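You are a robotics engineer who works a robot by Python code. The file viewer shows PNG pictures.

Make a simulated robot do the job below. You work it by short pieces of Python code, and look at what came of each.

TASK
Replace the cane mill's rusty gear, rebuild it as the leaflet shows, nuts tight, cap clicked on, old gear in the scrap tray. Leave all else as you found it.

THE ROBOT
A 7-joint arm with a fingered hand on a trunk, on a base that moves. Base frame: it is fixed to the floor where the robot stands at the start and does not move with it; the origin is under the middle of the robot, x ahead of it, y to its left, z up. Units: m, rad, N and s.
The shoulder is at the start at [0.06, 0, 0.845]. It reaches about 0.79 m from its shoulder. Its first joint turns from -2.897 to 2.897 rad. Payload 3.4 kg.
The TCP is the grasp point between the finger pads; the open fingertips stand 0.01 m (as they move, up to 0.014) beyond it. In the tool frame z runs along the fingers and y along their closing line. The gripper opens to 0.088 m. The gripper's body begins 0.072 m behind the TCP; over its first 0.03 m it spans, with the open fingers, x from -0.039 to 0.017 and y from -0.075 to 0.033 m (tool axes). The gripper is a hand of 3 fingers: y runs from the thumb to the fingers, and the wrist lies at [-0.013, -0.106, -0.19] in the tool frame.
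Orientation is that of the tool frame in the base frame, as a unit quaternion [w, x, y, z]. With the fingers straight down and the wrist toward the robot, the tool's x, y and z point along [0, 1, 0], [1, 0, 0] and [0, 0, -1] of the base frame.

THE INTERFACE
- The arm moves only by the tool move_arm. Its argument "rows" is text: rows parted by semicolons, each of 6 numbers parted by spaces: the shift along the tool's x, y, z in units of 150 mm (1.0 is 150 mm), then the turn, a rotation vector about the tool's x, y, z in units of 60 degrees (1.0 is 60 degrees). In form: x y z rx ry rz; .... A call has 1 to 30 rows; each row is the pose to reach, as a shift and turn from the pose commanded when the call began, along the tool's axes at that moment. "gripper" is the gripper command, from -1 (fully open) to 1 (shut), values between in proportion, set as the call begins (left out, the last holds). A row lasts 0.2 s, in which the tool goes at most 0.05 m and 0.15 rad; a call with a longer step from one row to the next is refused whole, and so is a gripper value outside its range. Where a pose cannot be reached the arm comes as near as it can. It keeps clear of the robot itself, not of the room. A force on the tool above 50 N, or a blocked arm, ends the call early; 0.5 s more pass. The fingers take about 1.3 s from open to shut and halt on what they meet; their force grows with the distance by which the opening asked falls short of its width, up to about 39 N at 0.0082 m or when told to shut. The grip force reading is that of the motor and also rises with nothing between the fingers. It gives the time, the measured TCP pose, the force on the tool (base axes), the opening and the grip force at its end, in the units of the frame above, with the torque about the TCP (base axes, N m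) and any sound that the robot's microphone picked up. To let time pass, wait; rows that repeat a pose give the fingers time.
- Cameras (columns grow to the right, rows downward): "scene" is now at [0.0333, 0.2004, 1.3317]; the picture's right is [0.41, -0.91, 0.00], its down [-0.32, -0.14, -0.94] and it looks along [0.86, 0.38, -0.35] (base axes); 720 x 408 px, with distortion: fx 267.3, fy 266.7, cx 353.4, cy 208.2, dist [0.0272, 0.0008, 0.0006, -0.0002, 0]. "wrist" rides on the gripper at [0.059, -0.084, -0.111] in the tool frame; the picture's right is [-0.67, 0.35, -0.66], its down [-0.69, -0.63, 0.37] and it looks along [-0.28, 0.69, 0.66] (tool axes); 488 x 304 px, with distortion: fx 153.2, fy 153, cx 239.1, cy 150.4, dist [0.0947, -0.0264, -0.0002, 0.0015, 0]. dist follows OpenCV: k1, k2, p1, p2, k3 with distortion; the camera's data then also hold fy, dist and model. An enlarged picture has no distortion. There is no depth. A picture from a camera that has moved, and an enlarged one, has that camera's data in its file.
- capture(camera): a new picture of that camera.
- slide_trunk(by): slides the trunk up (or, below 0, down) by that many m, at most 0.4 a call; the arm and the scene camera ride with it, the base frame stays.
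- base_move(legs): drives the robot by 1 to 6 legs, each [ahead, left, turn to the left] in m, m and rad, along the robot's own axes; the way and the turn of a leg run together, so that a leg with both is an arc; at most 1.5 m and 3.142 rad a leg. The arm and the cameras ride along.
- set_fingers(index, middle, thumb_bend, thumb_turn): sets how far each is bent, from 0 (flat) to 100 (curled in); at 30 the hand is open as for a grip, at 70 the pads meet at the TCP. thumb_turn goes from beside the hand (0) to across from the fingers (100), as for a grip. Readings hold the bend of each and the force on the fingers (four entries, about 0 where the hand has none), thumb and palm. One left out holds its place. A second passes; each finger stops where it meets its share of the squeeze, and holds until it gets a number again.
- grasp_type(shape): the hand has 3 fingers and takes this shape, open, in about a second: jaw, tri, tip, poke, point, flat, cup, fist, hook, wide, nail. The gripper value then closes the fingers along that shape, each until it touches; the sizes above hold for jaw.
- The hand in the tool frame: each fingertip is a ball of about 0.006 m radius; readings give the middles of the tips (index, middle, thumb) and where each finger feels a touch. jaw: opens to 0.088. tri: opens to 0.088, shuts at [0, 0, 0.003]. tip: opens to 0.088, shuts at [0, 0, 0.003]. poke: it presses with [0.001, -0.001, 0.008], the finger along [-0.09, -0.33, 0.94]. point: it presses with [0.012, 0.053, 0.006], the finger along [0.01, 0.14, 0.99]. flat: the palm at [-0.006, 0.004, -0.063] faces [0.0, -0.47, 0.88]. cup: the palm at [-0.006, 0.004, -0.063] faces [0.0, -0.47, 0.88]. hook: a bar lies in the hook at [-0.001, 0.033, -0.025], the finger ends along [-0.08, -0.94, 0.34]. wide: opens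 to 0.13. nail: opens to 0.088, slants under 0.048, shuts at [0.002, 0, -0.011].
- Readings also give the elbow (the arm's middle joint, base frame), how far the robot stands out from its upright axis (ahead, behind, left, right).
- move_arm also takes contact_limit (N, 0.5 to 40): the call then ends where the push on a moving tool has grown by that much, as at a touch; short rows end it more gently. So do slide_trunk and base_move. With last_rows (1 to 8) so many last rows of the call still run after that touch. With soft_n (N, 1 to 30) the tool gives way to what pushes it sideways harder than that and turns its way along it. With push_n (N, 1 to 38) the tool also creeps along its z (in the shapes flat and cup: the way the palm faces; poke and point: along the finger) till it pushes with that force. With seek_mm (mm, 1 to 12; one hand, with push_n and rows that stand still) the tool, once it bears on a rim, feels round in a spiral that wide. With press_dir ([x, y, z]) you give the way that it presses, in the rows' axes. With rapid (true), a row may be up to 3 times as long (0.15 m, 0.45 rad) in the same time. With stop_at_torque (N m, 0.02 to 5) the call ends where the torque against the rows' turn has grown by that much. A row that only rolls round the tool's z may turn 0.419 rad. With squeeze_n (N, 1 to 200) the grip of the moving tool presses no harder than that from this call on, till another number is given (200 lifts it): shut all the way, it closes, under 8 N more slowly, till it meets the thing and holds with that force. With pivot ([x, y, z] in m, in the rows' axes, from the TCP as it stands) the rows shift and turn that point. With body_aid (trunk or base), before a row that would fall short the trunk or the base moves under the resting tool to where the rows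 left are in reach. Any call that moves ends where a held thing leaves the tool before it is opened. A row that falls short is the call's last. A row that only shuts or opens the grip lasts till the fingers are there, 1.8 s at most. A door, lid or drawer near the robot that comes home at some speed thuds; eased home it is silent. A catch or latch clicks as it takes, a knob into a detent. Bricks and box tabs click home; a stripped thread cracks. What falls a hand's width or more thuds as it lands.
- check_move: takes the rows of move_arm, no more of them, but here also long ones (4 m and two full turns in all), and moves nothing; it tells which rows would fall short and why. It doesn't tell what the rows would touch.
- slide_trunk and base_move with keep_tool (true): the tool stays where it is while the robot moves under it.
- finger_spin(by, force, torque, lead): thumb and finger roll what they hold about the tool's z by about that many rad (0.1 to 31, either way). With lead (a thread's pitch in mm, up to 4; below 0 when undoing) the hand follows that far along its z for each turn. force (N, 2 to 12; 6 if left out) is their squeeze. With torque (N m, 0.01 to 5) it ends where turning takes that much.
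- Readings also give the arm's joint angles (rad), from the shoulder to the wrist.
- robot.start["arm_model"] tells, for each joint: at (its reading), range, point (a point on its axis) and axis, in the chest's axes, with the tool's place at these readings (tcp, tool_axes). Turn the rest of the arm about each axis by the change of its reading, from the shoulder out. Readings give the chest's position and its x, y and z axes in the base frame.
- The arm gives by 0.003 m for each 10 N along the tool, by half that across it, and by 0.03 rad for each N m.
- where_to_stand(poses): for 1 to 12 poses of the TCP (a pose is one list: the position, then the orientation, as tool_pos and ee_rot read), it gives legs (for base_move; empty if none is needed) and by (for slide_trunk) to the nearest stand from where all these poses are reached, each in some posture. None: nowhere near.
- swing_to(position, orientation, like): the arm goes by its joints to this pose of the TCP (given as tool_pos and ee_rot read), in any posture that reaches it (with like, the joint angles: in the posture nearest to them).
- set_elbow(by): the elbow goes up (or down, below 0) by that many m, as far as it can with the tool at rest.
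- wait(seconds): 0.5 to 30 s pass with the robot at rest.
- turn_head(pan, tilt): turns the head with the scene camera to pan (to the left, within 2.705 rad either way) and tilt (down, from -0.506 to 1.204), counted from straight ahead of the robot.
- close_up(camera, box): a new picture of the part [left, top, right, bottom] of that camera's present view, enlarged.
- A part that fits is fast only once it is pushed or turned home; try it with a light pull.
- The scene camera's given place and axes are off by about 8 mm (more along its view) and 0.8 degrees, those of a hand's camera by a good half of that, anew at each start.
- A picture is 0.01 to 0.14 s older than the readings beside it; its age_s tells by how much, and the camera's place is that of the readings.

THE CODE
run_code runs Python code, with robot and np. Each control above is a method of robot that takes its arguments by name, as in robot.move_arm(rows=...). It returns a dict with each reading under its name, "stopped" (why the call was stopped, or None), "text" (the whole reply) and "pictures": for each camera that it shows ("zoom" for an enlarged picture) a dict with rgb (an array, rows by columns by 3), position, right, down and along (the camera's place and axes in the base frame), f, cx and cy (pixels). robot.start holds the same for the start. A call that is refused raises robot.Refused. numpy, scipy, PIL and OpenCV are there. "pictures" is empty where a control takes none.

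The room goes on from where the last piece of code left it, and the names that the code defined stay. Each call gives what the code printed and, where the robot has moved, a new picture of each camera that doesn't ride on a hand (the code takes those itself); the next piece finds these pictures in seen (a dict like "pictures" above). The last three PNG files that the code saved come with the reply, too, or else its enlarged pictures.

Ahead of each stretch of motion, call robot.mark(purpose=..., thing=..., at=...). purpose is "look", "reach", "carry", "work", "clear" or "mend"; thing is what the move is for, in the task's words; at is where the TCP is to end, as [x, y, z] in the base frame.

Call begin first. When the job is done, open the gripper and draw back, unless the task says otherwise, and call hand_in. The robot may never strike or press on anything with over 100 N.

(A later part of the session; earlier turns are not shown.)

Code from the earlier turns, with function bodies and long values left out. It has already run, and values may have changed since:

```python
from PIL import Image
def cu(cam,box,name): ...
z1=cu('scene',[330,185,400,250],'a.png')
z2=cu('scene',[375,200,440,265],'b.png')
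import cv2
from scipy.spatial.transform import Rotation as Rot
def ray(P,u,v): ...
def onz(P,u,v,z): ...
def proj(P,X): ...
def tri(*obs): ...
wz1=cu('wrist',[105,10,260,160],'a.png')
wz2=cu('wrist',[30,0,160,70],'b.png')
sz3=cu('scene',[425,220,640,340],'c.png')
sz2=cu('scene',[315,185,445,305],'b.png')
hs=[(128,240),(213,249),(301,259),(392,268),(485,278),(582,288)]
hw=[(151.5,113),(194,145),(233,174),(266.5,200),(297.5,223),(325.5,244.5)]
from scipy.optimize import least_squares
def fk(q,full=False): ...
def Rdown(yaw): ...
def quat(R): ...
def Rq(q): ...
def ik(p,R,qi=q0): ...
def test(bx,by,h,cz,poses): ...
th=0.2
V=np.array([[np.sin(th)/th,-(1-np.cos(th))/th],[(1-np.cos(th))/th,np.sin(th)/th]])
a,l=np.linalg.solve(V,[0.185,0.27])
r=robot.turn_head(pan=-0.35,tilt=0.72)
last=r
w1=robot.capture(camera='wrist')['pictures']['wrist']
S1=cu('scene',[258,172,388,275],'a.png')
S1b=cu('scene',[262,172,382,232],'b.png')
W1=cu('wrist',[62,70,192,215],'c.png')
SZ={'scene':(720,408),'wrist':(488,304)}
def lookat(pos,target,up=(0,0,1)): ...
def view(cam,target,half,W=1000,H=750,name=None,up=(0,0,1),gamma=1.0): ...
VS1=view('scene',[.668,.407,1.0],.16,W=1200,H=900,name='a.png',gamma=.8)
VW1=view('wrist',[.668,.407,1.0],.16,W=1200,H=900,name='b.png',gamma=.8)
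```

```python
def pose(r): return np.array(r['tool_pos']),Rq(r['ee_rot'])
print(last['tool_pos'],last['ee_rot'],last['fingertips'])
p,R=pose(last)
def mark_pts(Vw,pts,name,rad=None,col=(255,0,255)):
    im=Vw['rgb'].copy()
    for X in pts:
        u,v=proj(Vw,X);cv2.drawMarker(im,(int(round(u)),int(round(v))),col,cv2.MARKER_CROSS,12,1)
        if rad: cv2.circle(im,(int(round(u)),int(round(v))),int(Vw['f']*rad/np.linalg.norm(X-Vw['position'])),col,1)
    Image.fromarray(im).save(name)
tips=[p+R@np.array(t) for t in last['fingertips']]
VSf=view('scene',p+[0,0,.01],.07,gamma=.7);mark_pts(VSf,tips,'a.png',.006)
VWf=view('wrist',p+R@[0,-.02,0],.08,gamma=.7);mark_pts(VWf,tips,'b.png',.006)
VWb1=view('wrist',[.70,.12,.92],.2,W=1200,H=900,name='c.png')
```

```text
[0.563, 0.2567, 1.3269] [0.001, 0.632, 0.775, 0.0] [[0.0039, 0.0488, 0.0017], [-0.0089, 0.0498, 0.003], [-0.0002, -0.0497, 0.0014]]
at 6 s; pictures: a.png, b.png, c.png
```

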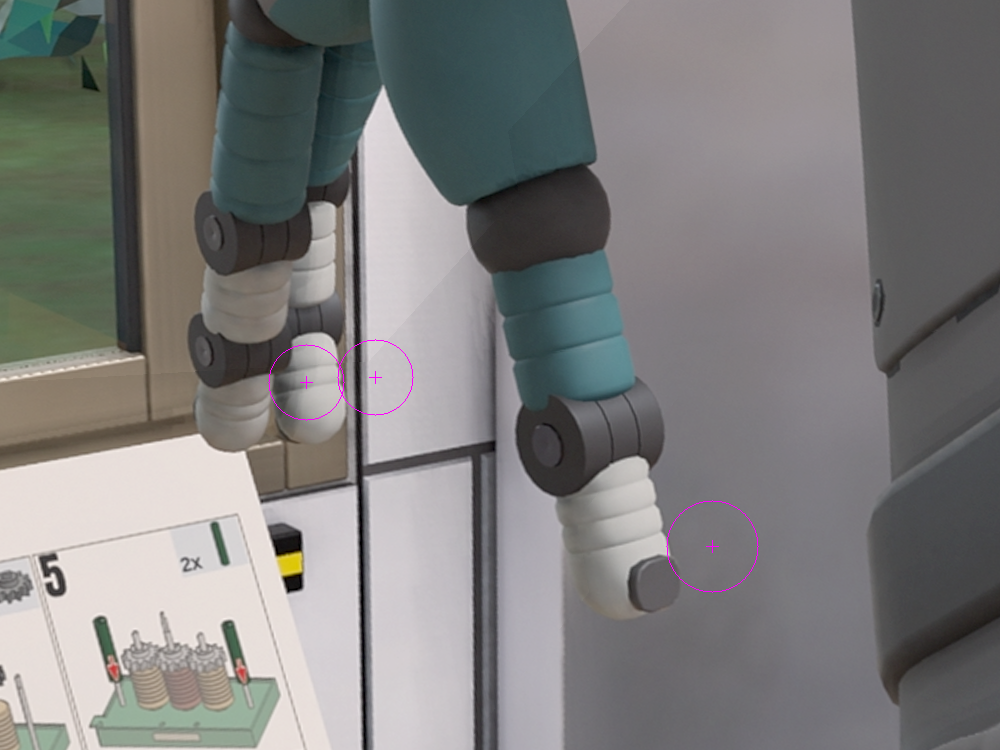

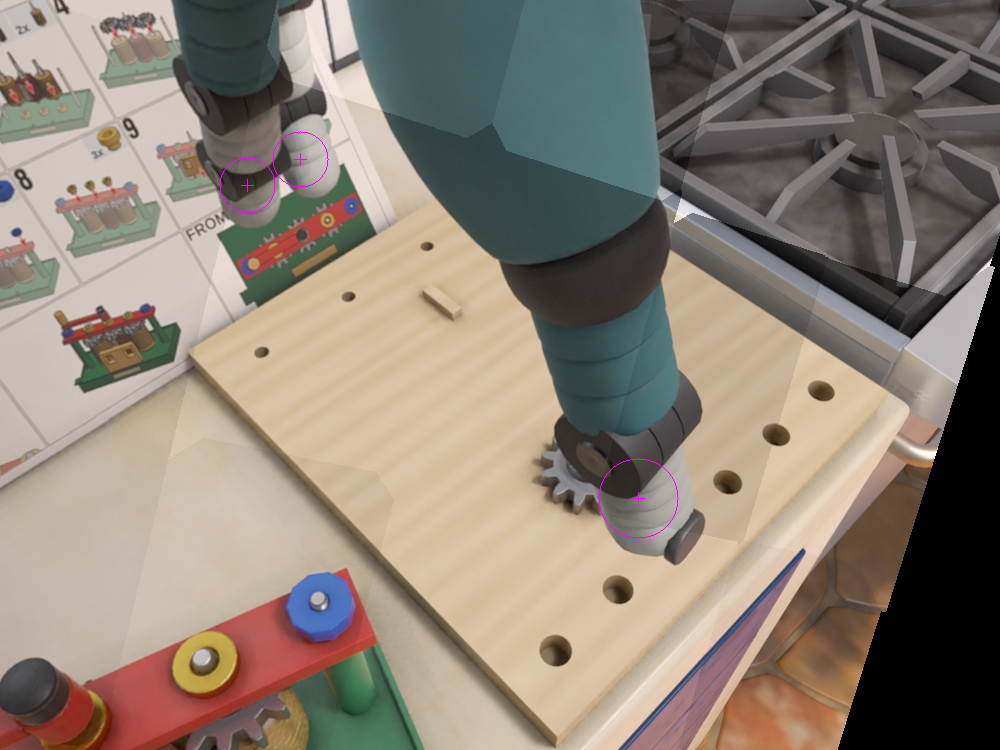

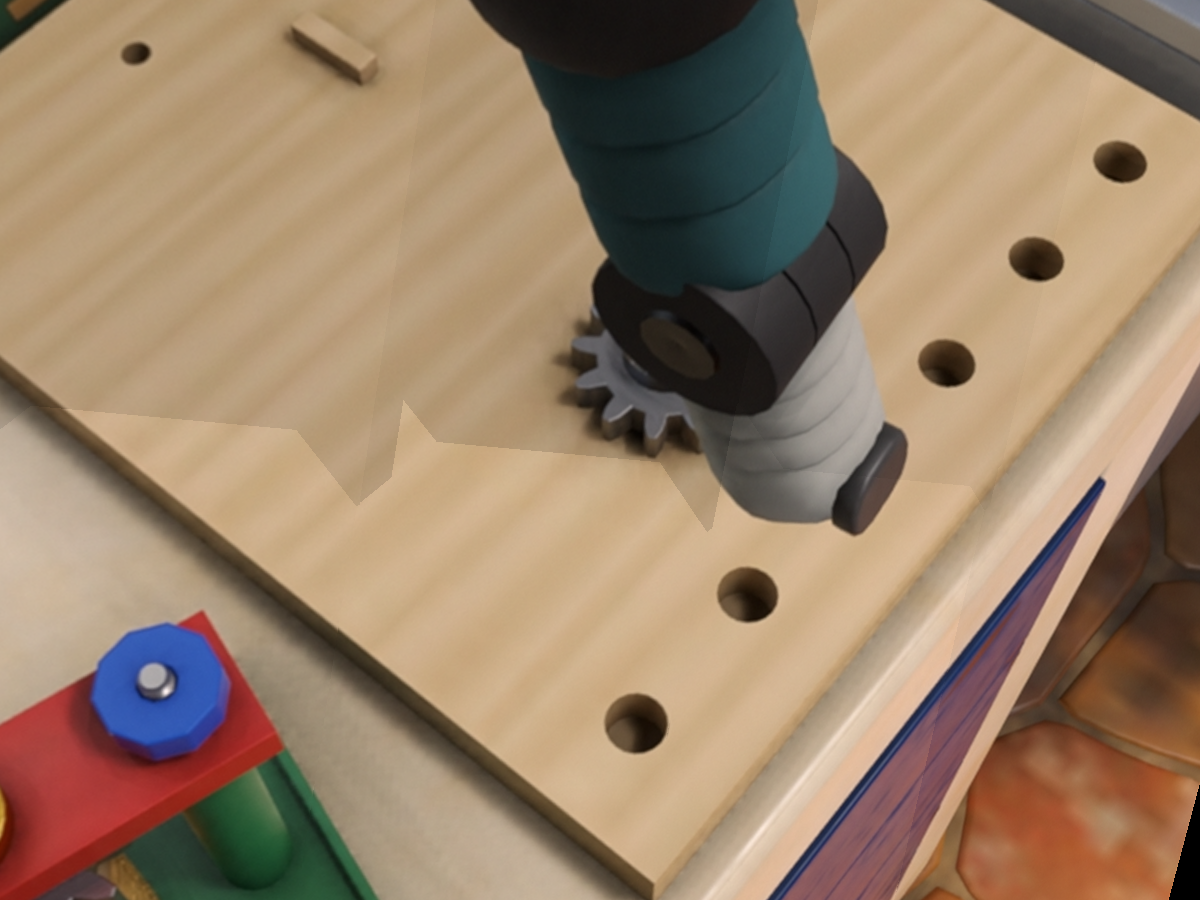

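```python
def tag(P,cam,grp):
    P['cam']=cam;P['grp']=grp
    if 'Rc' not in P: P['Rc']=np.array([P['right'],P['down'],P['along']]).T
    return P
for P in (sz2,sz3,z1,z2): tag(P,'scene','s0')
for P in (wz1,wz2): tag(P,'wrist','w0')
for P in (VS1,VSf): tag(P,'scene','s1')
for P in (VW1,VWf,VWb1): tag(P,'wrist','w1')
OBS=[]
def add(P,**kw):
    for k,uv in kw.items(): OBS.append((P,k,uv))
add(VS1,brFL=(108,358),brFR=(1128,403),brFLb=(112,393),brFRb=(1123,437),studR=(1060,291),shR=(840,301),shL=(395,283),cap=(616,162),
    fpFL=(415,630),fpFR=(788,646),fpBL=(422,587),fpBR=(789,603),fpFRb=(778,810),rimFL=(101,809),rimFR=(1106,864),sp1=(56,769),sp2=(75,702),hb1=(1041,124),bdBL=(907,81))
add(VW1,brFL=(161,231),brFR=(1064,762),brBR=(1140,631),brFLb=(168,252),brFRb=(1058,776),studR=(1053,619),shR=(833,507),cap=(625,291),
    fpFL=(344,591),fpBL=(378,546),fpBR=(684,735),fpFR=(651,789),fpFRb=(647,853),rimFL=(107,565),sp1=(104,501),sp2=(158,441))
add(z2,studR=(444,152),shR=(309,143),shL=(63,97),cap=(184,26),brFR=(473,225),brFRb=(472,250),brBR=(494,188),fpFL=(20,288),fpFR=(232,338),fpBR=(244,322),fpBL=(37,274),hb1=(601,215),bdBL=(520,183))
add(z1,brFL=(170,206),brFLb=(171,228),cap=(452,120),shL=(331,191),shR=(578,237))
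add(sz2,rimFL=(170,258),rimFR=(489,349),rimBR=(536,253),baseFR=(487,383),h1=(637,357))
add(wz2,rimFR=(208,133),rimBR=(417,122),baseFR=(205,175),h1=(400,263),bdFL=(311,247),bdFLb=(307,274))
for i,(a,b) in enumerate(zip(hs,hw)):
    add(sz3,**{f'h{i+1}':a});add(wz1,**{f'h{i+1}':b})
add(sz3,hb1=(76,50),hb2=(162,56),hb3=(251,62),bdFL=(83,267),bdFLb=(80,296))
add(wz1,hb1=(253,39),hb2=(290,75))
add(VWb1,h1=(636,723),h2=(748,594),h4=(946,362),h5=(1036,259),h6=(1120,161),hb2=(135,53),studR=(154,677),brBR=(203,610),bdFL=(652,891))
add(VWf,hb1=(262,352),hb2=(348,296),hb3=(427,246),bdBL=(189,351))
KNOWN={'ti1':tips[0],'tm1':tips[1],'tt1':tips[2]}
add(VSf,ti1=(232,415),tm1=(311,409),tt1=(620,567))
add(VWf,ti1=(250,199),tm1=(307,170),tt1=(646,512))
CAL={'scene':np.zeros(6),'wrist':np.zeros(6)};GRP={}
def corr(P,cal=None,g=None):
    c=CAL[P['cam']] if cal is None else cal
    if g is None: g=GRP.get(P.get('grp'),np.zeros(6))
    Rc=P['Rc'];M=Rot.from_rotvec(g[3:]).as_matrix()@Rc@Rot.from_rotvec(c[3:]).as_matrix()@Rc.T
    Q=dict(P);Q['position']=np.array(P['position'])+Rc@c[:3]+g[:3]
    for k in('right','down','along'):Q[k]=M@np.array(P[k])
    return Q
PTS={}
def BA(level=(),verbose=True):
    names=sorted({k for _,k,_ in OBS if k not in KNOWN and len({P['grp'] for P,kk,_ in OBS if kk==k})>1})
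    obs=[o for o in OBS if o[1] in names or o[1] in KNOWN]
    grps=sorted({P['grp'] for P,_,_ in obs});Ps={id(P):P for P,_,_ in obs}
    X0=np.array([PTS[n] if n in PTS else tri(*[(P,*uv) for P,k,uv in obs if k==n])[0] for n in names])
    x0=np.r_[CAL['scene'],CAL['wrist'],np.zeros(6*len(grps)),X0.ravel()];ng=len(grps)
    def f(x,det=False):
        cal={'scene':x[:6],'wrist':x[6:12]};G={g:x[12+6*i:18+6*i] for i,g in enumerate(grps)}
        X=dict(zip(names,x[12+6*ng:].reshape(-1,3)));X.update(KNOWN)
        Q={i:corr(P,cal[P['cam']],G[P['grp']]) for i,P in Ps.items()}
        res=[]
        for P,k,uv in obs:
            e=proj(Q[id(P)],X[k])-uv
            sig=1.2 if k not in KNOWN else max(3,P['f']*.0007/np.linalg.norm(X[k]-P['position']))
            res.append(e/sig)
        if det: return res
        pr=[x[:3]/.008,x[3:6]/.012,x[6:9]/.004,x[9:12]/.008]
        for g in grps: pr+= [G[g][:3]/.0006,G[g][3:]/.0012]
        for L in level:
            zs=np.array([X[n][2] for n in L if n in X]);pr.append((zs-zs.mean())/.0003)
        return np.concatenate(res+pr)
    s=least_squares(f,x0,loss='soft_l1',f_scale=2,x_scale=.001)
    x=s.x;CAL['scene']=x[:6];CAL['wrist']=x[6:12]
    for i,g in enumerate(grps):GRP[g]=x[12+6*i:18+6*i]
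    PTS.update(dict(zip(names,x[12+6*ng:].reshape(-1,3))))
    C=np.linalg.inv(s.jac.T@s.jac);sd=np.sqrt(np.diag(C))
    if verbose:
        print('cost',s.cost,len(s.fun));print(CAL,sd[:12]);
        for g in grps:print(g,GRP[g]*1000)
        for i,n in enumerate(names):print(n,PTS[n],sd[12+6*ng+3*i:15+6*ng+3*i]*1000)
        for (P,k,uv),e in zip(obs,f(x,True)):
            if np.linalg.norm(e)>2.5:print('big',P['grp'],k,uv,e)
LEV=[['h1','h2','h3','h4','h5','h6','hb1','hb2','hb3','bdFL','bdBL'],['brFL','brFR','brBR','brBL'],['rimFL','rimFR','rimBR'],['shL','shR'],['studL','studR']]
BA(LEV)
```

```text
cost 36.64869157770977 260
{'scene': array([ 0.0058,  0.0047, -0.0132,  0.0067,  0.0031,  0.0062]), 'wrist': array([ 0.0019, -0.0008,  0.0005,  0.0042, -0.0013, -0.0019])} [0.0016 0.0013 0.0016 0.0021 0.003  0.0019 0.0008 0.0008 0.0011 0.0028 0.0028 0.0021]
s0 [-0.3028  0.1936  0.1676  0.3298 -0.0719  0.2746]
s1 [ 0.0108 -0.3433 -0.2071 -0.3021  0.1808 -0.2228]
w0 [-0.0807  0.2395 -0.0268  0.1887  0.5905  0.1247]
w1 [ 0.1647 -0.2295  0.0539 -0.0436 -0.6466 -0.025 ]
baseFR [0.5754 0.2665 0.9072] [2.0642 1.215  2.227 ]
bdBL [0.9525 0.2852 0.9273] [2.8134 1.5505 1.6337]
bdFL [0.5754 0.1987 0.9271] [1.5137 0.9227 1.6158]
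bdFLb [0.5759 0.1971 0.9035] [2.1054 1.105  2.2152]
brBR [0.67  0.266 1.046] [1.3217 0.7562 1.2822]
brFL [0.6501 0.525  1.046 ] [1.4615 1.163  1.2954]
brFLb [0.6506 0.5259 1.0344] [1.5302 1.1723 1.4661]
brFR [0.6327 0.2688 1.046 ] [1.2549 0.7291 1.2675]
brFRb [0.6336 0.2681 1.0343] [1.2916 0.7275 1.3048]
cap [0.6615 0.3965 1.1001] [1.2929 0.7985 1.211 ]
fpBL [0.6199 0.4462 0.9941] [1.4551 0.9647 1.5197]
fpBR [0.6133 0.3514 0.995 ] [1.3708 0.7925 1.458 ]
fpFL [0.6045 0.4471 0.9943] [1.4243 0.9511 1.5143]
fpFR [0.5969 0.3521 0.9961] [1.3614 0.7876 1.4675]
fpFRb [0.5986 0.3521 0.9299] [1.5675 0.8866 1.8698]
h1 [0.6183 0.1719 0.9274] [1.5805 0.9499 1.6062]
h2 [0.631  0.1174 0.9273] [1.642  1.0676 1.6205]
h3 [0.6436 0.0632 0.9273] [2.1675 1.2901 1.6292]
h4 [0.6569 0.0088 0.9273] [1.7931 1.3578 1.6231]
h5 [ 0.6692 -0.0452  0.9273] [1.8823 1.5329 1.6248]
h6 [ 0.6821 -0.0997  0.9273] [1.9817 1.7269 1.627 ]
hb1 [0.9244 0.2382 0.9273] [2.6554 1.4947 1.6321]
hb2 [0.9436 0.1583 0.9273] [2.7814 1.5526 1.6333]
hb3 [0.9622 0.0777 0.9273] [3.1092 1.8853 1.6337]
rimBR [0.7231 0.2579 0.935 ] [2.346 1.251 1.685]
rimFL [0.5947 0.5336 0.935 ] [1.6233 1.2443 1.6761]
rimFR [0.5765 0.2673 0.9351] [1.4759 0.8799 1.6487]
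shL [0.6649 0.4524 1.0587] [1.5742 0.9867 1.2984]
shR [0.6575 0.3394 1.0587] [1.3005 0.7468 1.2514]
sp1 [0.613  0.5497 0.9296] [1.7598 1.3367 1.966 ]
sp2 [0.6387 0.5485 0.9281] [1.8398 1.3741 2.0143]
studR [0.6533 0.2849 1.0653] [1.2382 0.6996 1.2195]
big s1 cap (616, 162) [-1.1787 -3.0419]
at 6 s; pictures: none, as the robot has not moved
```

```python
from scipy.spatial.transform import Slerp
CMD=list(pose(last));LOG=[]
def gv(gap): return float(np.clip(1-gap/0.044,-1,1))
def rows_of(poses):
    p0,R0=CMD
    return '; '.join(' '.join(f'{x:.5f}' for x in np.r_[R0.T@(p-p0)/.15,Rot.from_matrix(R0.T@R).as_rotvec()/(np.pi/3)]) for p,R in poses)
def show(r):
    p,R=pose(r);e=Rot.from_matrix(R@CMD[1].T).as_rotvec()
    print(f"t={r['time_s']} stop={r['stopped']} p={p} meas-cmd={np.round((p-CMD[0])*1000,1)}mm {np.round(e*1000)}mrad F={r['force']} T={r['ft_torque']} gap={r['finger_gap']} gf={r['gripper_force']} ff={r['finger forces']}")
    std={'stopped','text','time_s','tool_pos','ee_rot','force','ft_torque','finger_gap','gripper_force','shape','bend','finger forces','fingertips','joint angles','elbow','trunk travel left (down, up)','robot x, y, heading','stands out','chest position','chest axes','head pan, tilt','pictures'}
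    ex={k:v for k,v in r.items() if k not in std}
    if ex: print('   ',ex)
    extra=[l for l in r['text'].split('\n') if l.split(':')[0] not in r]
    if extra: print('   TEXT',extra)
def run(poses,**kw):
    global last
    r=robot.move_arm(rows=rows_of(poses),**kw);last=r;LOG.append((poses[-1],r))
    CMD[0],CMD[1]=np.array(poses[-1][0],float),poses[-1][1]
    show(r)
    if r['stopped'] or 'push_n' in kw or 'soft_n' in kw:
        CMD[0]=pose(r)[0]
        if r['stopped']:
            Rm=pose(r)[1]
            CMD[1]=min([R for _,R in poses],key=lambda R:Rot.from_matrix(R@Rm.T).magnitude())
    return r
def plan(wps,v=0.035,w=0.1,blend=0.03,nmin=2):
    # wps: list of (p,R); rounded corners, eased speed
    P=[CMD[0]]+[np.array(p,float) for p,_ in wps];Rs=[CMD[1]]+[R for _,R in wps]
    L=[max(np.linalg.norm(P[i+1]-P[i]),Rot.from_matrix(Rs[i+1]@Rs[i].T).magnitude()*v/w,1e-6) for i in range(len(wps))]
    S=np.r_[0,np.cumsum(L)];sl=Slerp(S,Rot.from_matrix(Rs));P=np.array(P)
    lin=lambda s:np.array([np.interp(s,S,P[:,k]) for k in range(3)])
    def at(s):
        for i in range(1,len(S)-1):
            b=min(blend,L[i-1]/2,L[i]/2)
            if abs(s-S[i])<b:
                t=(s-S[i]+b)/(2*b);return (1-t)**2*lin(S[i]-b)+2*t*(1-t)*P[i]+t*t*lin(S[i]+b)
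        return lin(s)
    n=int(min(30,max(nmin,np.ceil(S[-1]/v*1.3))))
    t=np.linspace(0,1,201);vel=np.minimum(1,np.minimum(t,1-t)/.25*.85+.15);c=np.r_[0,np.cumsum((vel[1:]+vel[:-1])/2)];c/=c[-1]
    ss=np.minimum(np.interp(np.arange(1,n+1)/n,t,c)*S[-1],S[-1])
    return [(at(s),sl(s).as_matrix()) for s in ss]
def go(*wps,v=0.035,w=0.1,blend=0.03,hold=0,nmin=2,**kw):
    ps=plan(list(wps),v,w,blend,nmin);ps+= [ps[-1]]*hold
    return run(ps,**kw)
YM=-0.068;RM=Rdown(YM)
robot.mark(purpose='reach',thing='cap of the cane mill',at=[0.661,0.396,1.095])
r=go(([0.650,0.385,1.19],RM),([0.661,0.396,1.15],RM),gripper=gv(0.045))
print(r['fingertips'],r['joint angles'])
VW2=tag(view('wrist',[.655,.39,1.05],.16,W=1300,H=900,name='a.png',gamma=.8),'wrist','w2')
VS2=tag(view('scene',[.655,.39,1.1],.15,W=1200,H=900,name='b.png',gamma=.8),'scene','s1')
```

```text
t=9.6 stop=None p=[0.6629 0.3965 1.1508] meas-cmd=[1.9 0.5 0.8]mm [-1.  4. -4.]mrad F=[0.3, 1.1, 0.2] T=[0.0, 0.01, -0.02] gap=0.0436 gf=0.1 ff=[0.1, 0.0, 0.1, 0.0, 0.0, 0.0]
    {"joints allow a turn about the tool's z of": [1.222, -1.745]}
[[0.0054, 0.0281, 0.004], [-0.0084, 0.028, 0.0039], [0.0008, -0.0285, 0.0032]] [-0.131, -0.019, -0.007, 1.422, -0.257, 1.147, 0.429]
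at 10 s; pictures: scene, a.png, b.png
```

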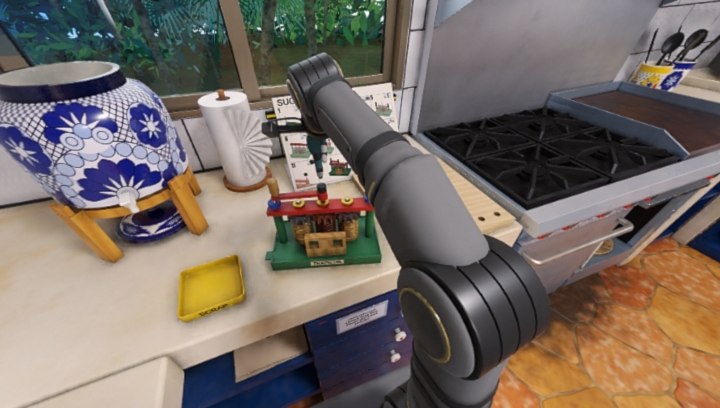

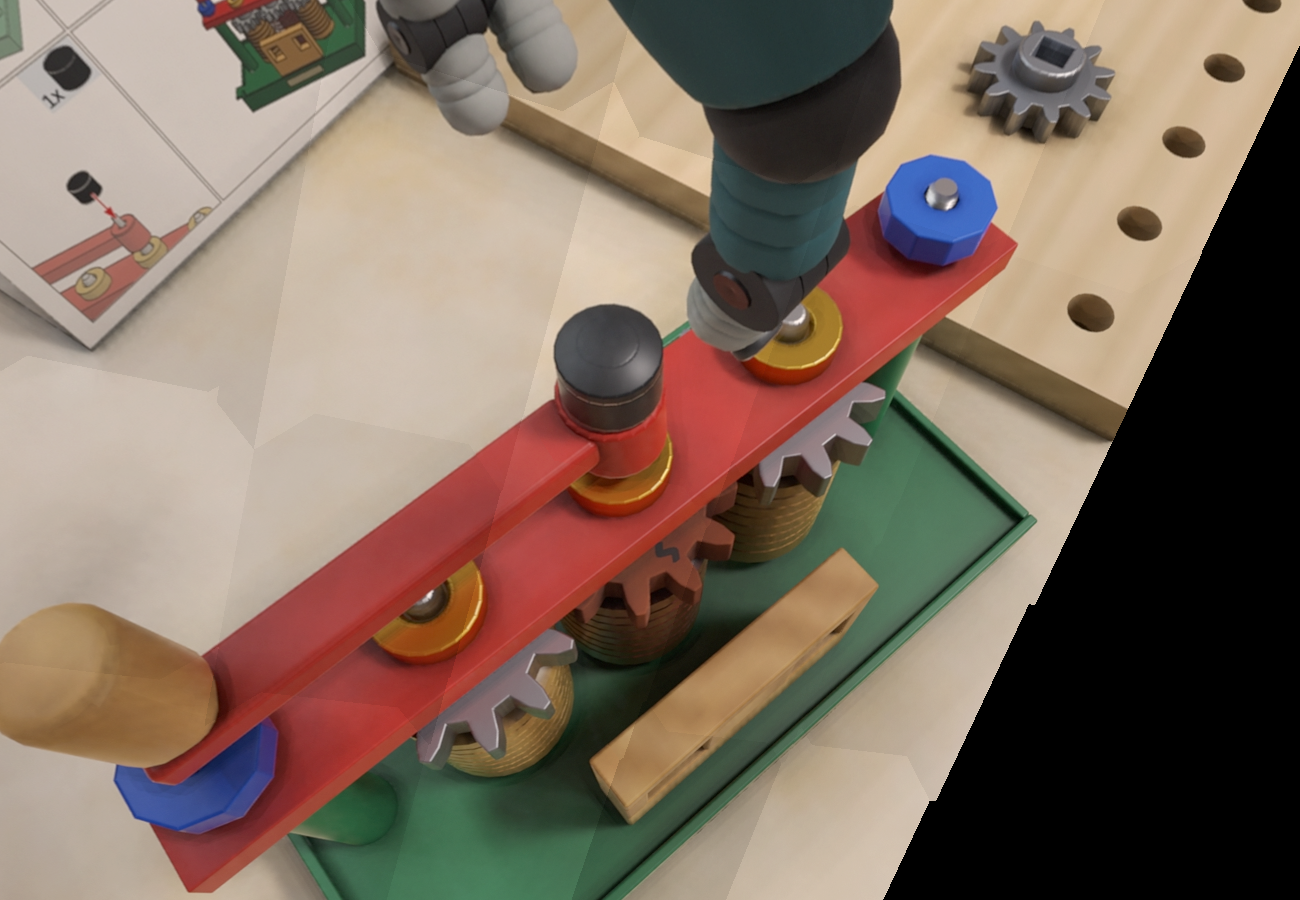

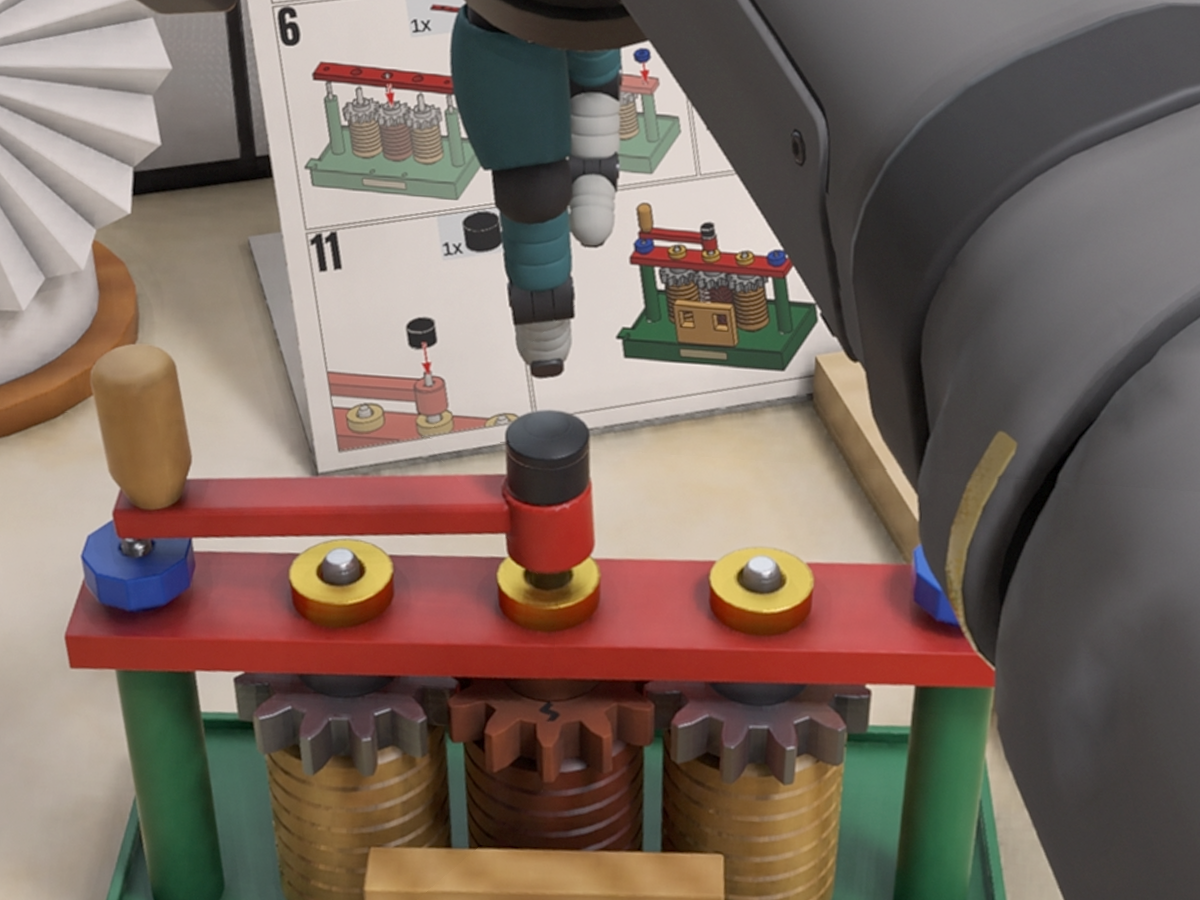

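```python
add(VW2,brFL=(190,892),brFR=(1017,244),studR=(943,188),cap=(607,341),fpBL=(590,762),fpBR=(843,547),fpFR=(878,586),rimFR=(1036,520),h1=(1091,312),h2=(1139,222),h3=(1183,142),h4=(1224,68))
p,R=pose(last);t2=[p+R@np.array(t) for t in last['fingertips']]
KNOWN.update(ti2=t2[0],tm2=t2[1],tt2=t2[2])
add(VW2,ti2=(474,100),tm2=(544,60))
add(VS2,tm2=(592,224),tt2=(543,341))
BA(LEV)
VG=tag(view('wrist',[.735,.09,.94],.055,name='a.png',gamma=.8),'wrist','w2')
VC=tag(view('wrist',[.661,.396,1.075],.045,name='b.png',gamma=.7),'wrist','w2')
VCs=tag(view('scene',[.661,.406,1.06],.06,name='c.png',gamma=.7),'scene','s1')
```

```text
cost 67.41672826016855 298
{'scene': array([ 0.0064,  0.0062, -0.0139,  0.0098, -0.0001,  0.0068]), 'wrist': array([ 0.0008, -0.0011,  0.0007,  0.0072,  0.0017, -0.0007])} [0.0014 0.0011 0.0012 0.0019 0.0023 0.0018 0.0006 0.0007 0.0009 0.0023 0.0021 0.0017]
s0 [-0.3107  0.1338  0.1391 -0.3985 -0.1912 -0.2132]
s1 [ 0.0495 -0.2967 -0.1961  0.5295 -0.1546  0.0002]
w0 [-0.0427 -0.0063 -0.4084 -0.482   1.1957 -0.3319]
w1 [-0.053  -0.6209  0.8119  1.062  -1.118   0.3912]
w2 [ 0.2818  0.574  -0.284  -0.2568  0.0161  0.0354]
baseFR [0.578  0.2679 0.9054] [1.7455 1.1249 1.8428]
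bdBL [0.9579 0.2874 0.9261] [1.871  1.1041 1.0988]
bdFL [0.5777 0.1999 0.9259] [1.0863 0.7494 1.0831]
bdFLb [0.5785 0.1982 0.9018] [1.8151 0.9841 1.8566]
brBR [0.6723 0.2672 1.0451] [0.9181 0.5471 0.8651]
brFL [0.6523 0.5277 1.0452] [0.921  0.6578 0.8709]
brFLb [0.6528 0.5284 1.0338] [1.0744 0.7028 1.0782]
brFR [0.6351 0.27   1.045 ] [0.8619 0.5445 0.8197]
brFRb [0.6358 0.2694 1.0334] [0.9203 0.5378 0.9121]
cap [0.6632 0.3978 1.1004] [0.8249 0.4691 0.8085]
fpBL [0.6217 0.4483 0.9935] [0.912  0.5788 0.9994]
fpBR [0.6152 0.3531 0.9942] [0.8894 0.5351 0.9371]
fpFL [0.6066 0.4492 0.9933] [0.9675 0.6064 1.0736]
fpFR [0.5999 0.354  0.994 ] [0.9031 0.54   0.9556]
fpFRb [0.6012 0.3539 0.9283] [1.0858 0.6289 1.3844]
h1 [0.6207 0.1729 0.9262] [1.0881 0.7194 1.0552]
h2 [0.6336 0.1183 0.9261] [1.1544 0.8163 1.0739]
h3 [0.6462 0.064  0.926 ] [1.2943 1.     1.0791]
h4 [0.6592 0.0095 0.9261] [1.315  1.032  1.0849]
h5 [ 0.6719 -0.0446  0.926 ] [1.4424 1.1514 1.0894]
h6 [ 0.6848 -0.0993  0.926 ] [1.5429 1.2901 1.0919]
hb1 [0.9293 0.2401 0.9261] [1.7792 1.0773 1.0972]
hb2 [0.9485 0.1593 0.9261] [1.8582 1.1142 1.0992]
hb3 [0.9671 0.0785 0.9261] [2.3157 1.4536 1.0995]
rimBR [0.7274 0.2599 0.933 ] [1.9034 1.0609 1.1532]
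rimFL [0.5974 0.5366 0.933 ] [1.0452 0.7892 1.1386]
rimFR [0.5795 0.2688 0.933 ] [1.0108 0.6801 1.0963]
shL [0.6671 0.4545 1.0582] [1.1848 0.606  0.9178]
shR [0.6596 0.341  1.0581] [0.9097 0.4999 0.8612]
sp1 [0.6156 0.5526 0.9281] [1.1888 0.8478 1.493 ]
sp2 [0.6415 0.5515 0.9266] [1.2778 0.8849 1.5652]
studR [0.6556 0.2862 1.0643] [0.8317 0.4992 0.7842]
big s1 cap (616, 162) [ 0.0628 -4.494 ]
big w1 fpFR (651, 789) [-0.329  -3.1326]
big w2 cap (607, 341) [-0.6094  4.9406]
at 10 s; pictures: a.png, b.png, c.png
```

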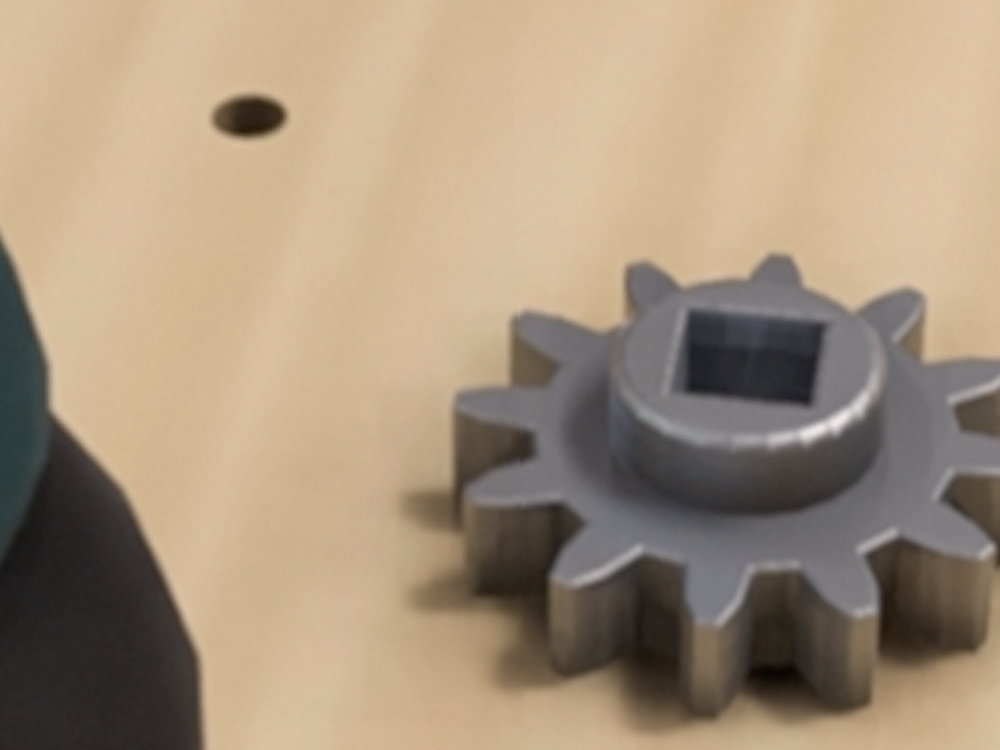

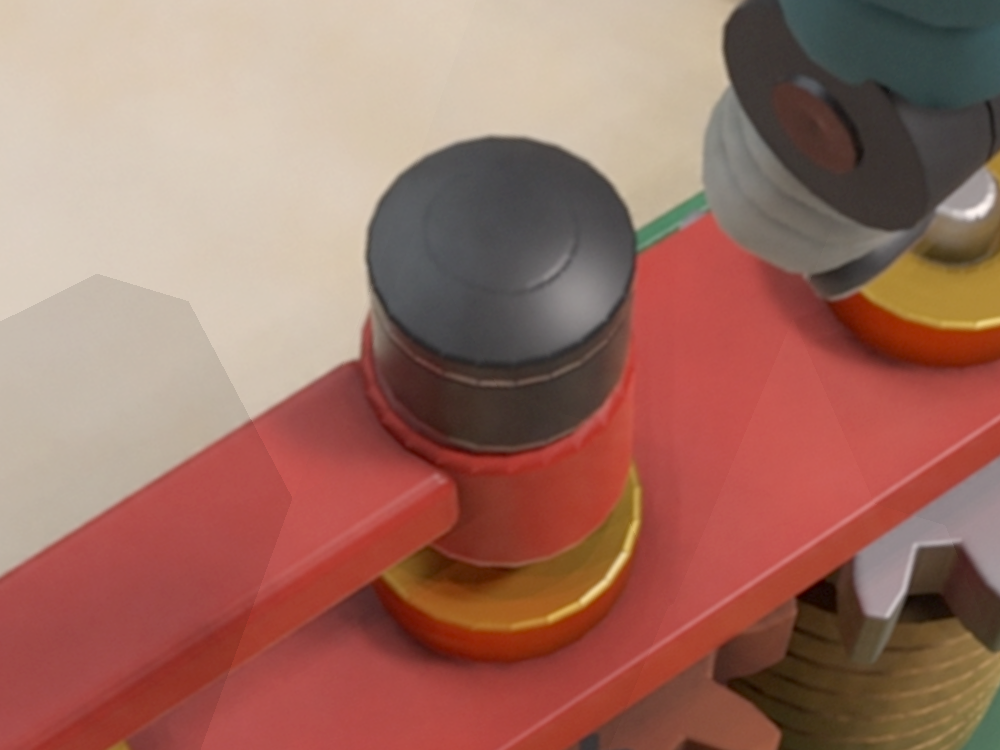

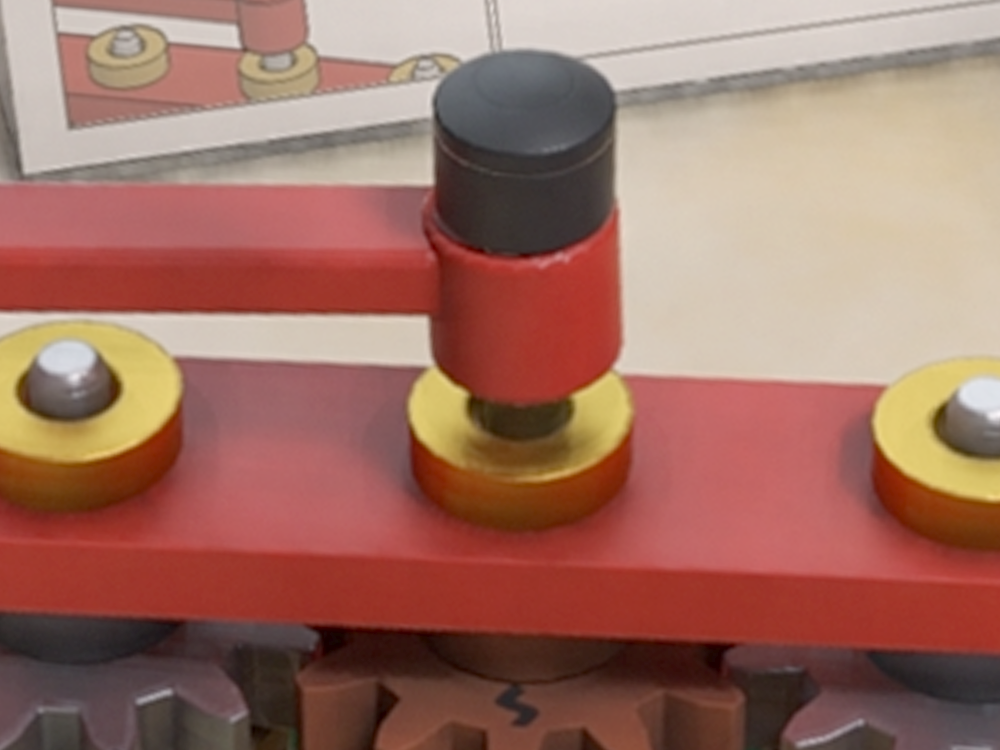

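```python
OBS[:]=[o for o in OBS if o[1]!='cap']
add(VC,cap=(502,225));add(VCs,cap=(525,80))
BA(LEV,verbose=False)
print(CAL,PTS['cap'],(PTS['shL']+PTS['shR'])/2,(PTS['brFL']+PTS['brBR'])/2)
def hz(P,u,v,C,rad):
    o,d=ray(corr(P),u,v);D=np.linalg.norm(np.array(C[:2])-o[:2]);return round(float(o[2]+d[2]*(D-rad)/np.linalg.norm(d[:2])),4)
def dia(P,px,X): return round(float(px/P['f']*((np.array(X)-corr(P)['position'])@P['along'])),4)
def oz(P,u,v,z): return onz(corr(P),u,v,z)
C=PTS['cap']
print('cap dia',dia(VCs,182,C),dia(VC,267,C),'hub',dia(VCs,196,C-[0,0,.022]),'bush',dia(VCs,226,C-[0,0,.047]))
print('cap edge',hz(VCs,525,157,C,.01),'cap bottom',hz(VCs,525,254,C,.01),'hub bot',hz(VCs,525,404,C,.011),'bush top',hz(VCs,521,478,C,.013),'bush bot',hz(VCs,521,528,C,.013),'gear hub bot',hz(VCs,525,682,C,.012))
print('arm top front',hz(VCs,400,250,C,.007),'arm bottom',hz(VCs,400,314,C,.007), 'arm back', hz(VCs,400,186,C,-.007))
print('tooth top',hz(VS1,611,480,C,.032),'tooth bot',hz(VS1,611,523,C,.032))
CR=PTS['studR']
print('nut dia',dia(VS1,116,CR),'top',hz(VS1,1060,342,CR,.0145),'bot',hz(VS1,1060,372,CR,.0145))
print('knob top',hz(VS1,180,80,C+[.007,.105,0],0))
print('hole dia',dia(VWb1,63,PTS['h1']))
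for z in(.936,.938):
  print('gear teeth',[oz(VG,*uv,z) for uv in[(457,404),(705,626),(778,258),(862,613),(993,553),(560,583)]])
print('tooth bottom',oz(VG,703,716,.926))
for z in (.946,.948):print('sq',[oz(VG,*uv,z) for uv in[(683,306),(832,320),(813,408),(664,393),(748,358)]])
```

```text
{'scene': array([ 0.0066,  0.0061, -0.014 ,  0.0096, -0.0006,  0.0068]), 'wrist': array([ 0.0009, -0.0012,  0.0005,  0.007 ,  0.0011, -0.0008])} [0.6625 0.3978 1.1035] [0.6631 0.3979 1.0582] [0.6621 0.3976 1.0452]
cap dia 0.0214 0.0212 hub 0.0236 bush 0.0279
cap edge 1.0996 cap bottom 1.0854 hub bot 1.0634 bush top 1.0534 bush bot 1.0455 gear hub bot 1.0192
arm top front 1.0839 arm bottom 1.0743 arm back 1.0831
tooth top 1.0233 tooth bot 1.0081
nut dia 0.0291 top 1.0602 bot 1.0507
knob top 1.1185
hole dia 0.0192
gear teeth [array([0.7448, 0.0924, 0.936 ]), array([0.7064, 0.1164, 0.936 ]), array([0.721 , 0.0538, 0.936 ]), array([0.6919, 0.1082, 0.936 ]), array([0.6821, 0.0938, 0.936 ]), array([0.723 , 0.1158, 0.936 ])]
gear teeth [array([0.7438, 0.0946, 0.938 ]), array([0.7056, 0.1185, 0.938 ]), array([0.7202, 0.0563, 0.938 ]), array([0.6912, 0.1103, 0.938 ]), array([0.6815, 0.096 , 0.938 ]), array([0.7221, 0.1179, 0.938 ])]
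tooth bottom [0.7053 0.1192 0.926 ]
sq [array([0.7236, 0.0784, 0.946 ]), array([0.7075, 0.0745, 0.946 ]), array([0.7043, 0.0897, 0.946 ]), array([0.72  , 0.0934, 0.946 ]), array([0.7137, 0.0843, 0.946 ])]
sq [array([0.7227, 0.0808, 0.948 ]), array([0.7068, 0.077 , 0.948 ]), array([0.7035, 0.0921, 0.948 ]), array([0.7191, 0.0957, 0.948 ]), array([0.7129, 0.0867, 0.948 ])]
at 10 s; pictures: none, as the robot has not moved
```

```python
def sync():
    CMD[0],CMD[1]=pose(last)
def at(c,z,R=None,g=(-0.0015,0.0007)):
    R=RM if R is None else R
    p=np.array([c[0],c[1],z])-R@np.array([g[0],g[1],0]);return (p,R)
def grip(g,n=1,**kw):
    r=run([(CMD[0].copy(),CMD[1])]*n,gripper=g,**kw);print('   tips',r['fingertips']);return r
C0=np.array([0.6626,0.3978])
sync()
r=go(at(C0,1.0965),v=0.02)
r=grip(1,squeeze_n=20)
print(r['text'])
V=tag(view('wrist',[*C0,1.085],.045,name='a.png',gamma=.7),'wrist','w3')
```

```text
t=11.1 stop=None p=[0.6609 0.4003 1.0961] meas-cmd=[-1.1  1.  -0.4]mm [-3. -6.  7.]mrad F=[-1.1, -0.3, 0.0] T=[0.01, -0.02, 0.03] gap=0.0436 gf=0.0 ff=[0.0, 0.0, 0.0, 0.1, 0.0, 0.1]
    {"joints allow a turn about the tool's z of": [1.571, -2.094]}
t=13.0 stop=None p=[0.6614 0.3992 1.0954] meas-cmd=[-0.6 -0.1 -1.1]mm [-3. -6.  7.]mrad F=[0.7, 0.6, 0.0] T=[0.04, 0.01, 0.0] gap=0.0117 gf=15.1 ff=[9.2, 4.0, 0.1, 0.0, 12.7, 0.1]
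    {'mean force': [0.2, 0.21, -0.05], 'touch': [[0.0036, 0.0088, 0.0038], [-0.0069, 0.0087, 0.0036], [-0.0002, -0.0102, 0.0023]], "joints allow a turn about the tool's z of": [1.571, -2.094]}
   tips [[0.0046, 0.012, 0.0042], [-0.01, 0.0122, 0.003], [0.0002, -0.0142, 0.0022]]
time_s: 13.0
tool_pos: [0.6614, 0.3992, 1.0954]
ee_rot: [0.003, 0.728, 0.685, 0.001]
force: [0.7, 0.6, 0.0]
mean force: [0.2, 0.21, -0.05]
ft_torque: [0.04, 0.01, 0.0]
finger_gap: 0.0117
gripper_force: 15.1
shape: jaw
bend: [64.0, 64.0, 64.0, 100.0]
finger forces: [9.2, 4.0, 0.1, 0.0, 12.7, 0.1]
fingertips: [[0.0046, 0.012, 0.0042], [-0.01, 0.0122, 0.003], [0.0002, -0.0142, 0.0022]]
touch: [[0.0036, 0.0088, 0.0038], [-0.0069, 0.0087, 0.0036], [-0.0002, -0.0102, 0.0023]]
joint angles: [-0.133, -0.065, 0.002, 1.651, -0.291, 0.963, 0.487]
elbow: [0.2594, 0.2896, 1.257]
joints allow a turn about the tool's z of: [1.571, -2.094]
trunk travel left (down, up): [-0.468, 0.122]
robot x, y, heading: [0.1883, 0.273, 0.2]
stands out: [0.535, 0.28, 0.275, 0.269]
chest position: [0.1855, 0.2732, 0.9931]
chest axes: [[0.9797, 0.2003, 0.0004], [-0.2003, 0.9797, -0.0006], [-0.0005, 0.0005, 1.0]]
head pan, tilt: [-0.349, 0.719]
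at 13 s; pictures: scene, a.png
```

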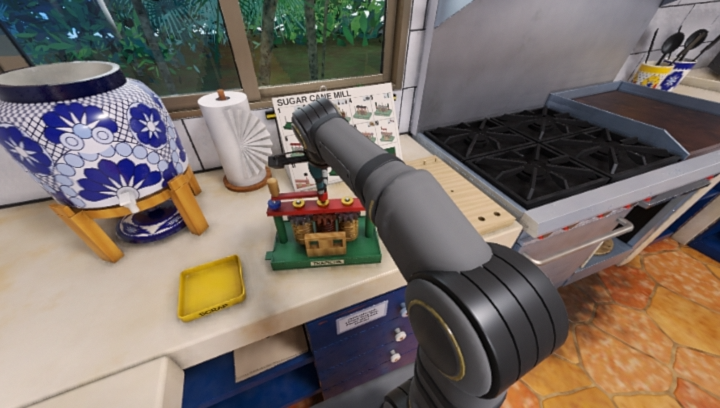

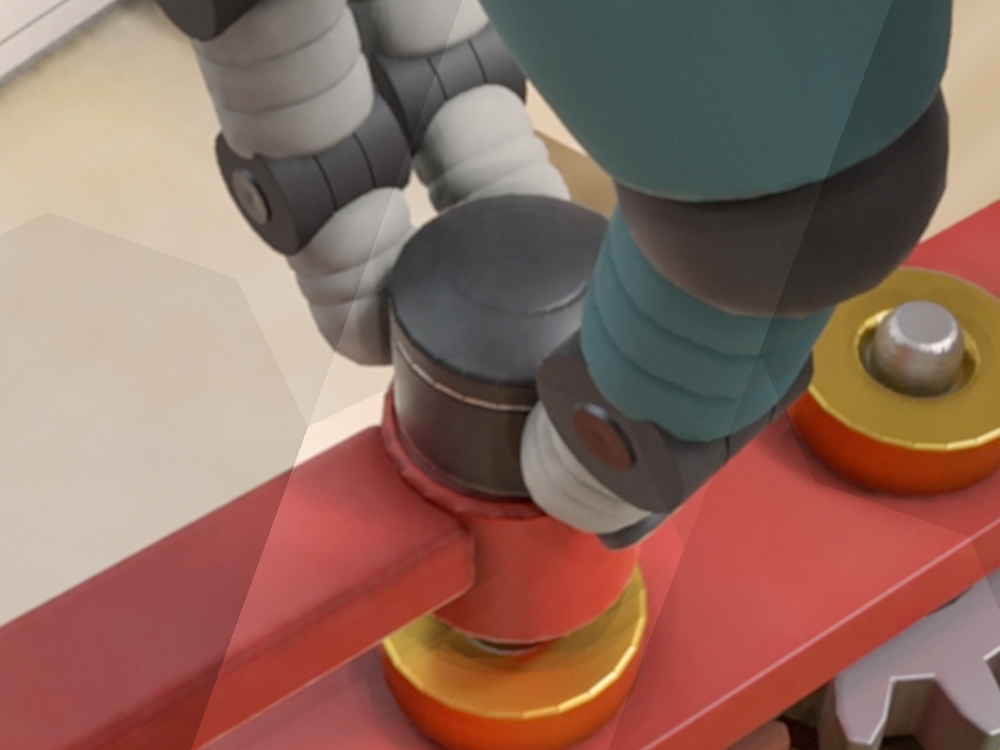

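```python
def circ(r):
    T=np.array([t for t in r['touch'] if t is not None and len(t)==3]);A=np.c_[2*T[:,:2],np.ones(len(T))];s=np.linalg.lstsq(A,(T[:,:2]**2).sum(1),rcond=None)[0]
    return s[:2],np.sqrt(s[2]+s[0]**2+s[1]**2),T[:,2].mean()
REC={}
def rec(name,r=None):
    r=r or last;p,R=pose(r);REC[name]=dict(p=p,R=R,cmd=(CMD[0].copy(),CMD[1].copy()),r=r)
    try:
        c,rad,z=circ(r);print(name,'centre in tool',c,'rad',round(rad,4),'world',p+R@np.r_[c,z]);REC[name]['c']=c
    except Exception as e: print('no circle',e)
rec('cap_on');REC['cap_on']['V']=V
def up(d): return (CMD[0]+[0,0,d],CMD[1])
robot.mark(purpose='work',thing='cap: pull it off the shaft',at=list(CMD[0]+[0,0,.025]))
r=go(up(0.010),v=0.003,contact_limit=25)
print(r['text'])
V=view('scene',[.661,.40,1.03],.15,name='a.png',gamma=.7)
```

```text
cap_on centre in tool [-0.0016 -0.    ] rad 0.0102 world [0.6613 0.3976 1.0922]
t=14.4 stop=None p=[0.6606 0.399  1.1079] meas-cmd=[-1.4 -0.3  1.4]mm [-3. -6.  7.]mrad F=[-0.9, 0.2, -0.9] T=[0.02, -0.02, -0.01] gap=0.0105 gf=20.3 ff=[11.6, 6.0, 0.0, 0.0, 19.3, 0.0]
    {'touch': [[0.0061, 0.0079, 0.003], [-0.008, 0.0088, 0.0034], [-0.0003, -0.0098, 0.0019]], "joints allow a turn about the tool's z of": [1.396, -2.094], 'heard': 'pop'}
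time_s: 14.4
tool_pos: [0.6606, 0.399, 1.1079]
ee_rot: [0.003, 0.728, 0.685, 0.001]
force: [-0.9, 0.2, -0.9]
ft_torque: [0.02, -0.02, -0.01]
finger_gap: 0.0105
gripper_force: 20.3
shape: jaw
bend: [65.0, 64.0, 64.0, 100.0]
finger forces: [11.6, 6.0, 0.0, 0.0, 19.3, 0.0]
fingertips: [[0.0084, 0.0112, 0.0037], [-0.01, 0.0122, 0.003], [-0.0007, -0.0125, 0.0022]]
touch: [[0.0061, 0.0079, 0.003], [-0.008, 0.0088, 0.0034], [-0.0003, -0.0098, 0.0019]]
joint angles: [-0.133, -0.061, 0.002, 1.614, -0.284, 0.997, 0.478]
elbow: [0.2594, 0.2896, 1.257]
joints allow a turn about the tool's z of: [1.396, -2.094]
trunk travel left (down, up): [-0.468, 0.122]
robot x, y, heading: [0.1883, 0.273, 0.2]
stands out: [0.534, 0.28, 0.275, 0.269]
chest position: [0.1854, 0.2731, 0.9931]
chest axes: [[0.9797, 0.2003, 0.0005], [-0.2003, 0.9797, -0.0006], [-0.0006, 0.0005, 1.0]]
head pan, tilt: [-0.349, 0.719]
heard: pop
at 14 s; pictures: scene, a.png
```

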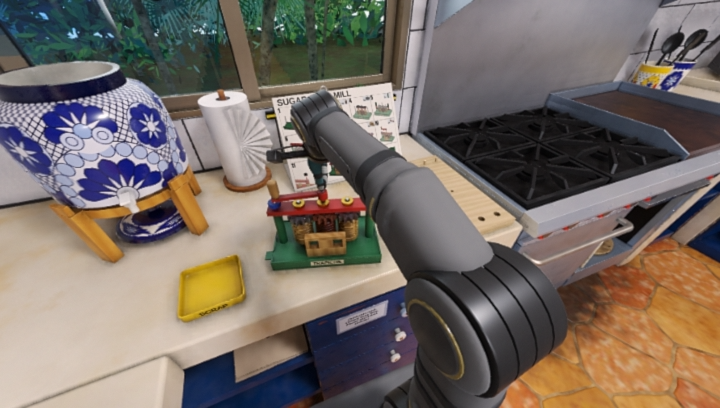

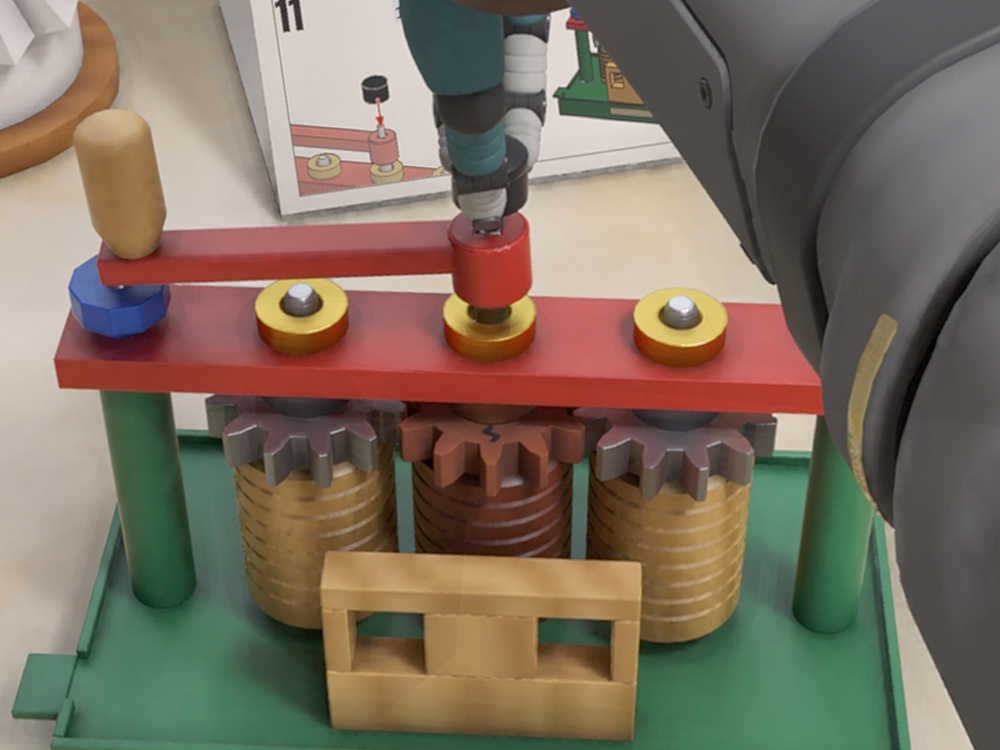

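```python
e1=(PTS['h6']-PTS['h1'])[:2];e1/=np.linalg.norm(e1);e2=np.array([-e1[1],e1[0]])
def brd(s,t): return PTS['h1'][:2]+s*e1+t*e2
YB=np.arctan2(e2[1],e2[0]);RB=Rdown(YB);ZB=0.926
print(YB,oz(VWb1,303,25,.934),oz(VWb1,367,65,.934))
P_cap=brd(.178,.072)
robot.mark(purpose='carry',thing='cap to the parts board',at=[*P_cap,0.937])
r=go(up(0.03),([0.69,0.22,1.115],RM),at(P_cap,0.99),at(P_cap,0.950),squeeze_n=10,blend=0.04)
print(r['fingertips'],r['joint angles'])
V=tag(view('wrist',[*P_cap,.93],.07,name='a.png',gamma=.8),'wrist','w4')
VS3=tag(view('scene',[.661,.40,1.06],.14,W=1300,H=800,name='b.png',gamma=.7),'scene','s1')
```

```text
0.23162127820962292 [0.9145 0.1042 0.934 ] [0.8833 0.096  0.934 ]
t=19.0 stop=None p=[0.7315 0.0192 0.9484] meas-cmd=[ 0.7  1.3 -1.6]mm [-2. -4. -1.]mrad F=[-0.8, -0.2, 0.3] T=[0.01, -0.01, 0.0] gap=0.0121 gf=10.1 ff=[8.3, 4.7, 0.0, 0.1, 10.3, 0.0]
    {'touch': [[0.0033, 0.009, 0.0042], [-0.0062, 0.0102, 0.0033], [0.0002, -0.0098, 0.003]], "joints allow a turn about the tool's z of": [1.92, -0.873]}
[[0.0063, 0.0107, 0.0041], [-0.0087, 0.0136, 0.0026], [0.0002, -0.0135, 0.0034]] [0.595, 0.546, -0.323, 1.356, 0.714, 0.801, -0.948]
at 19 s; pictures: scene, a.png, b.png
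```

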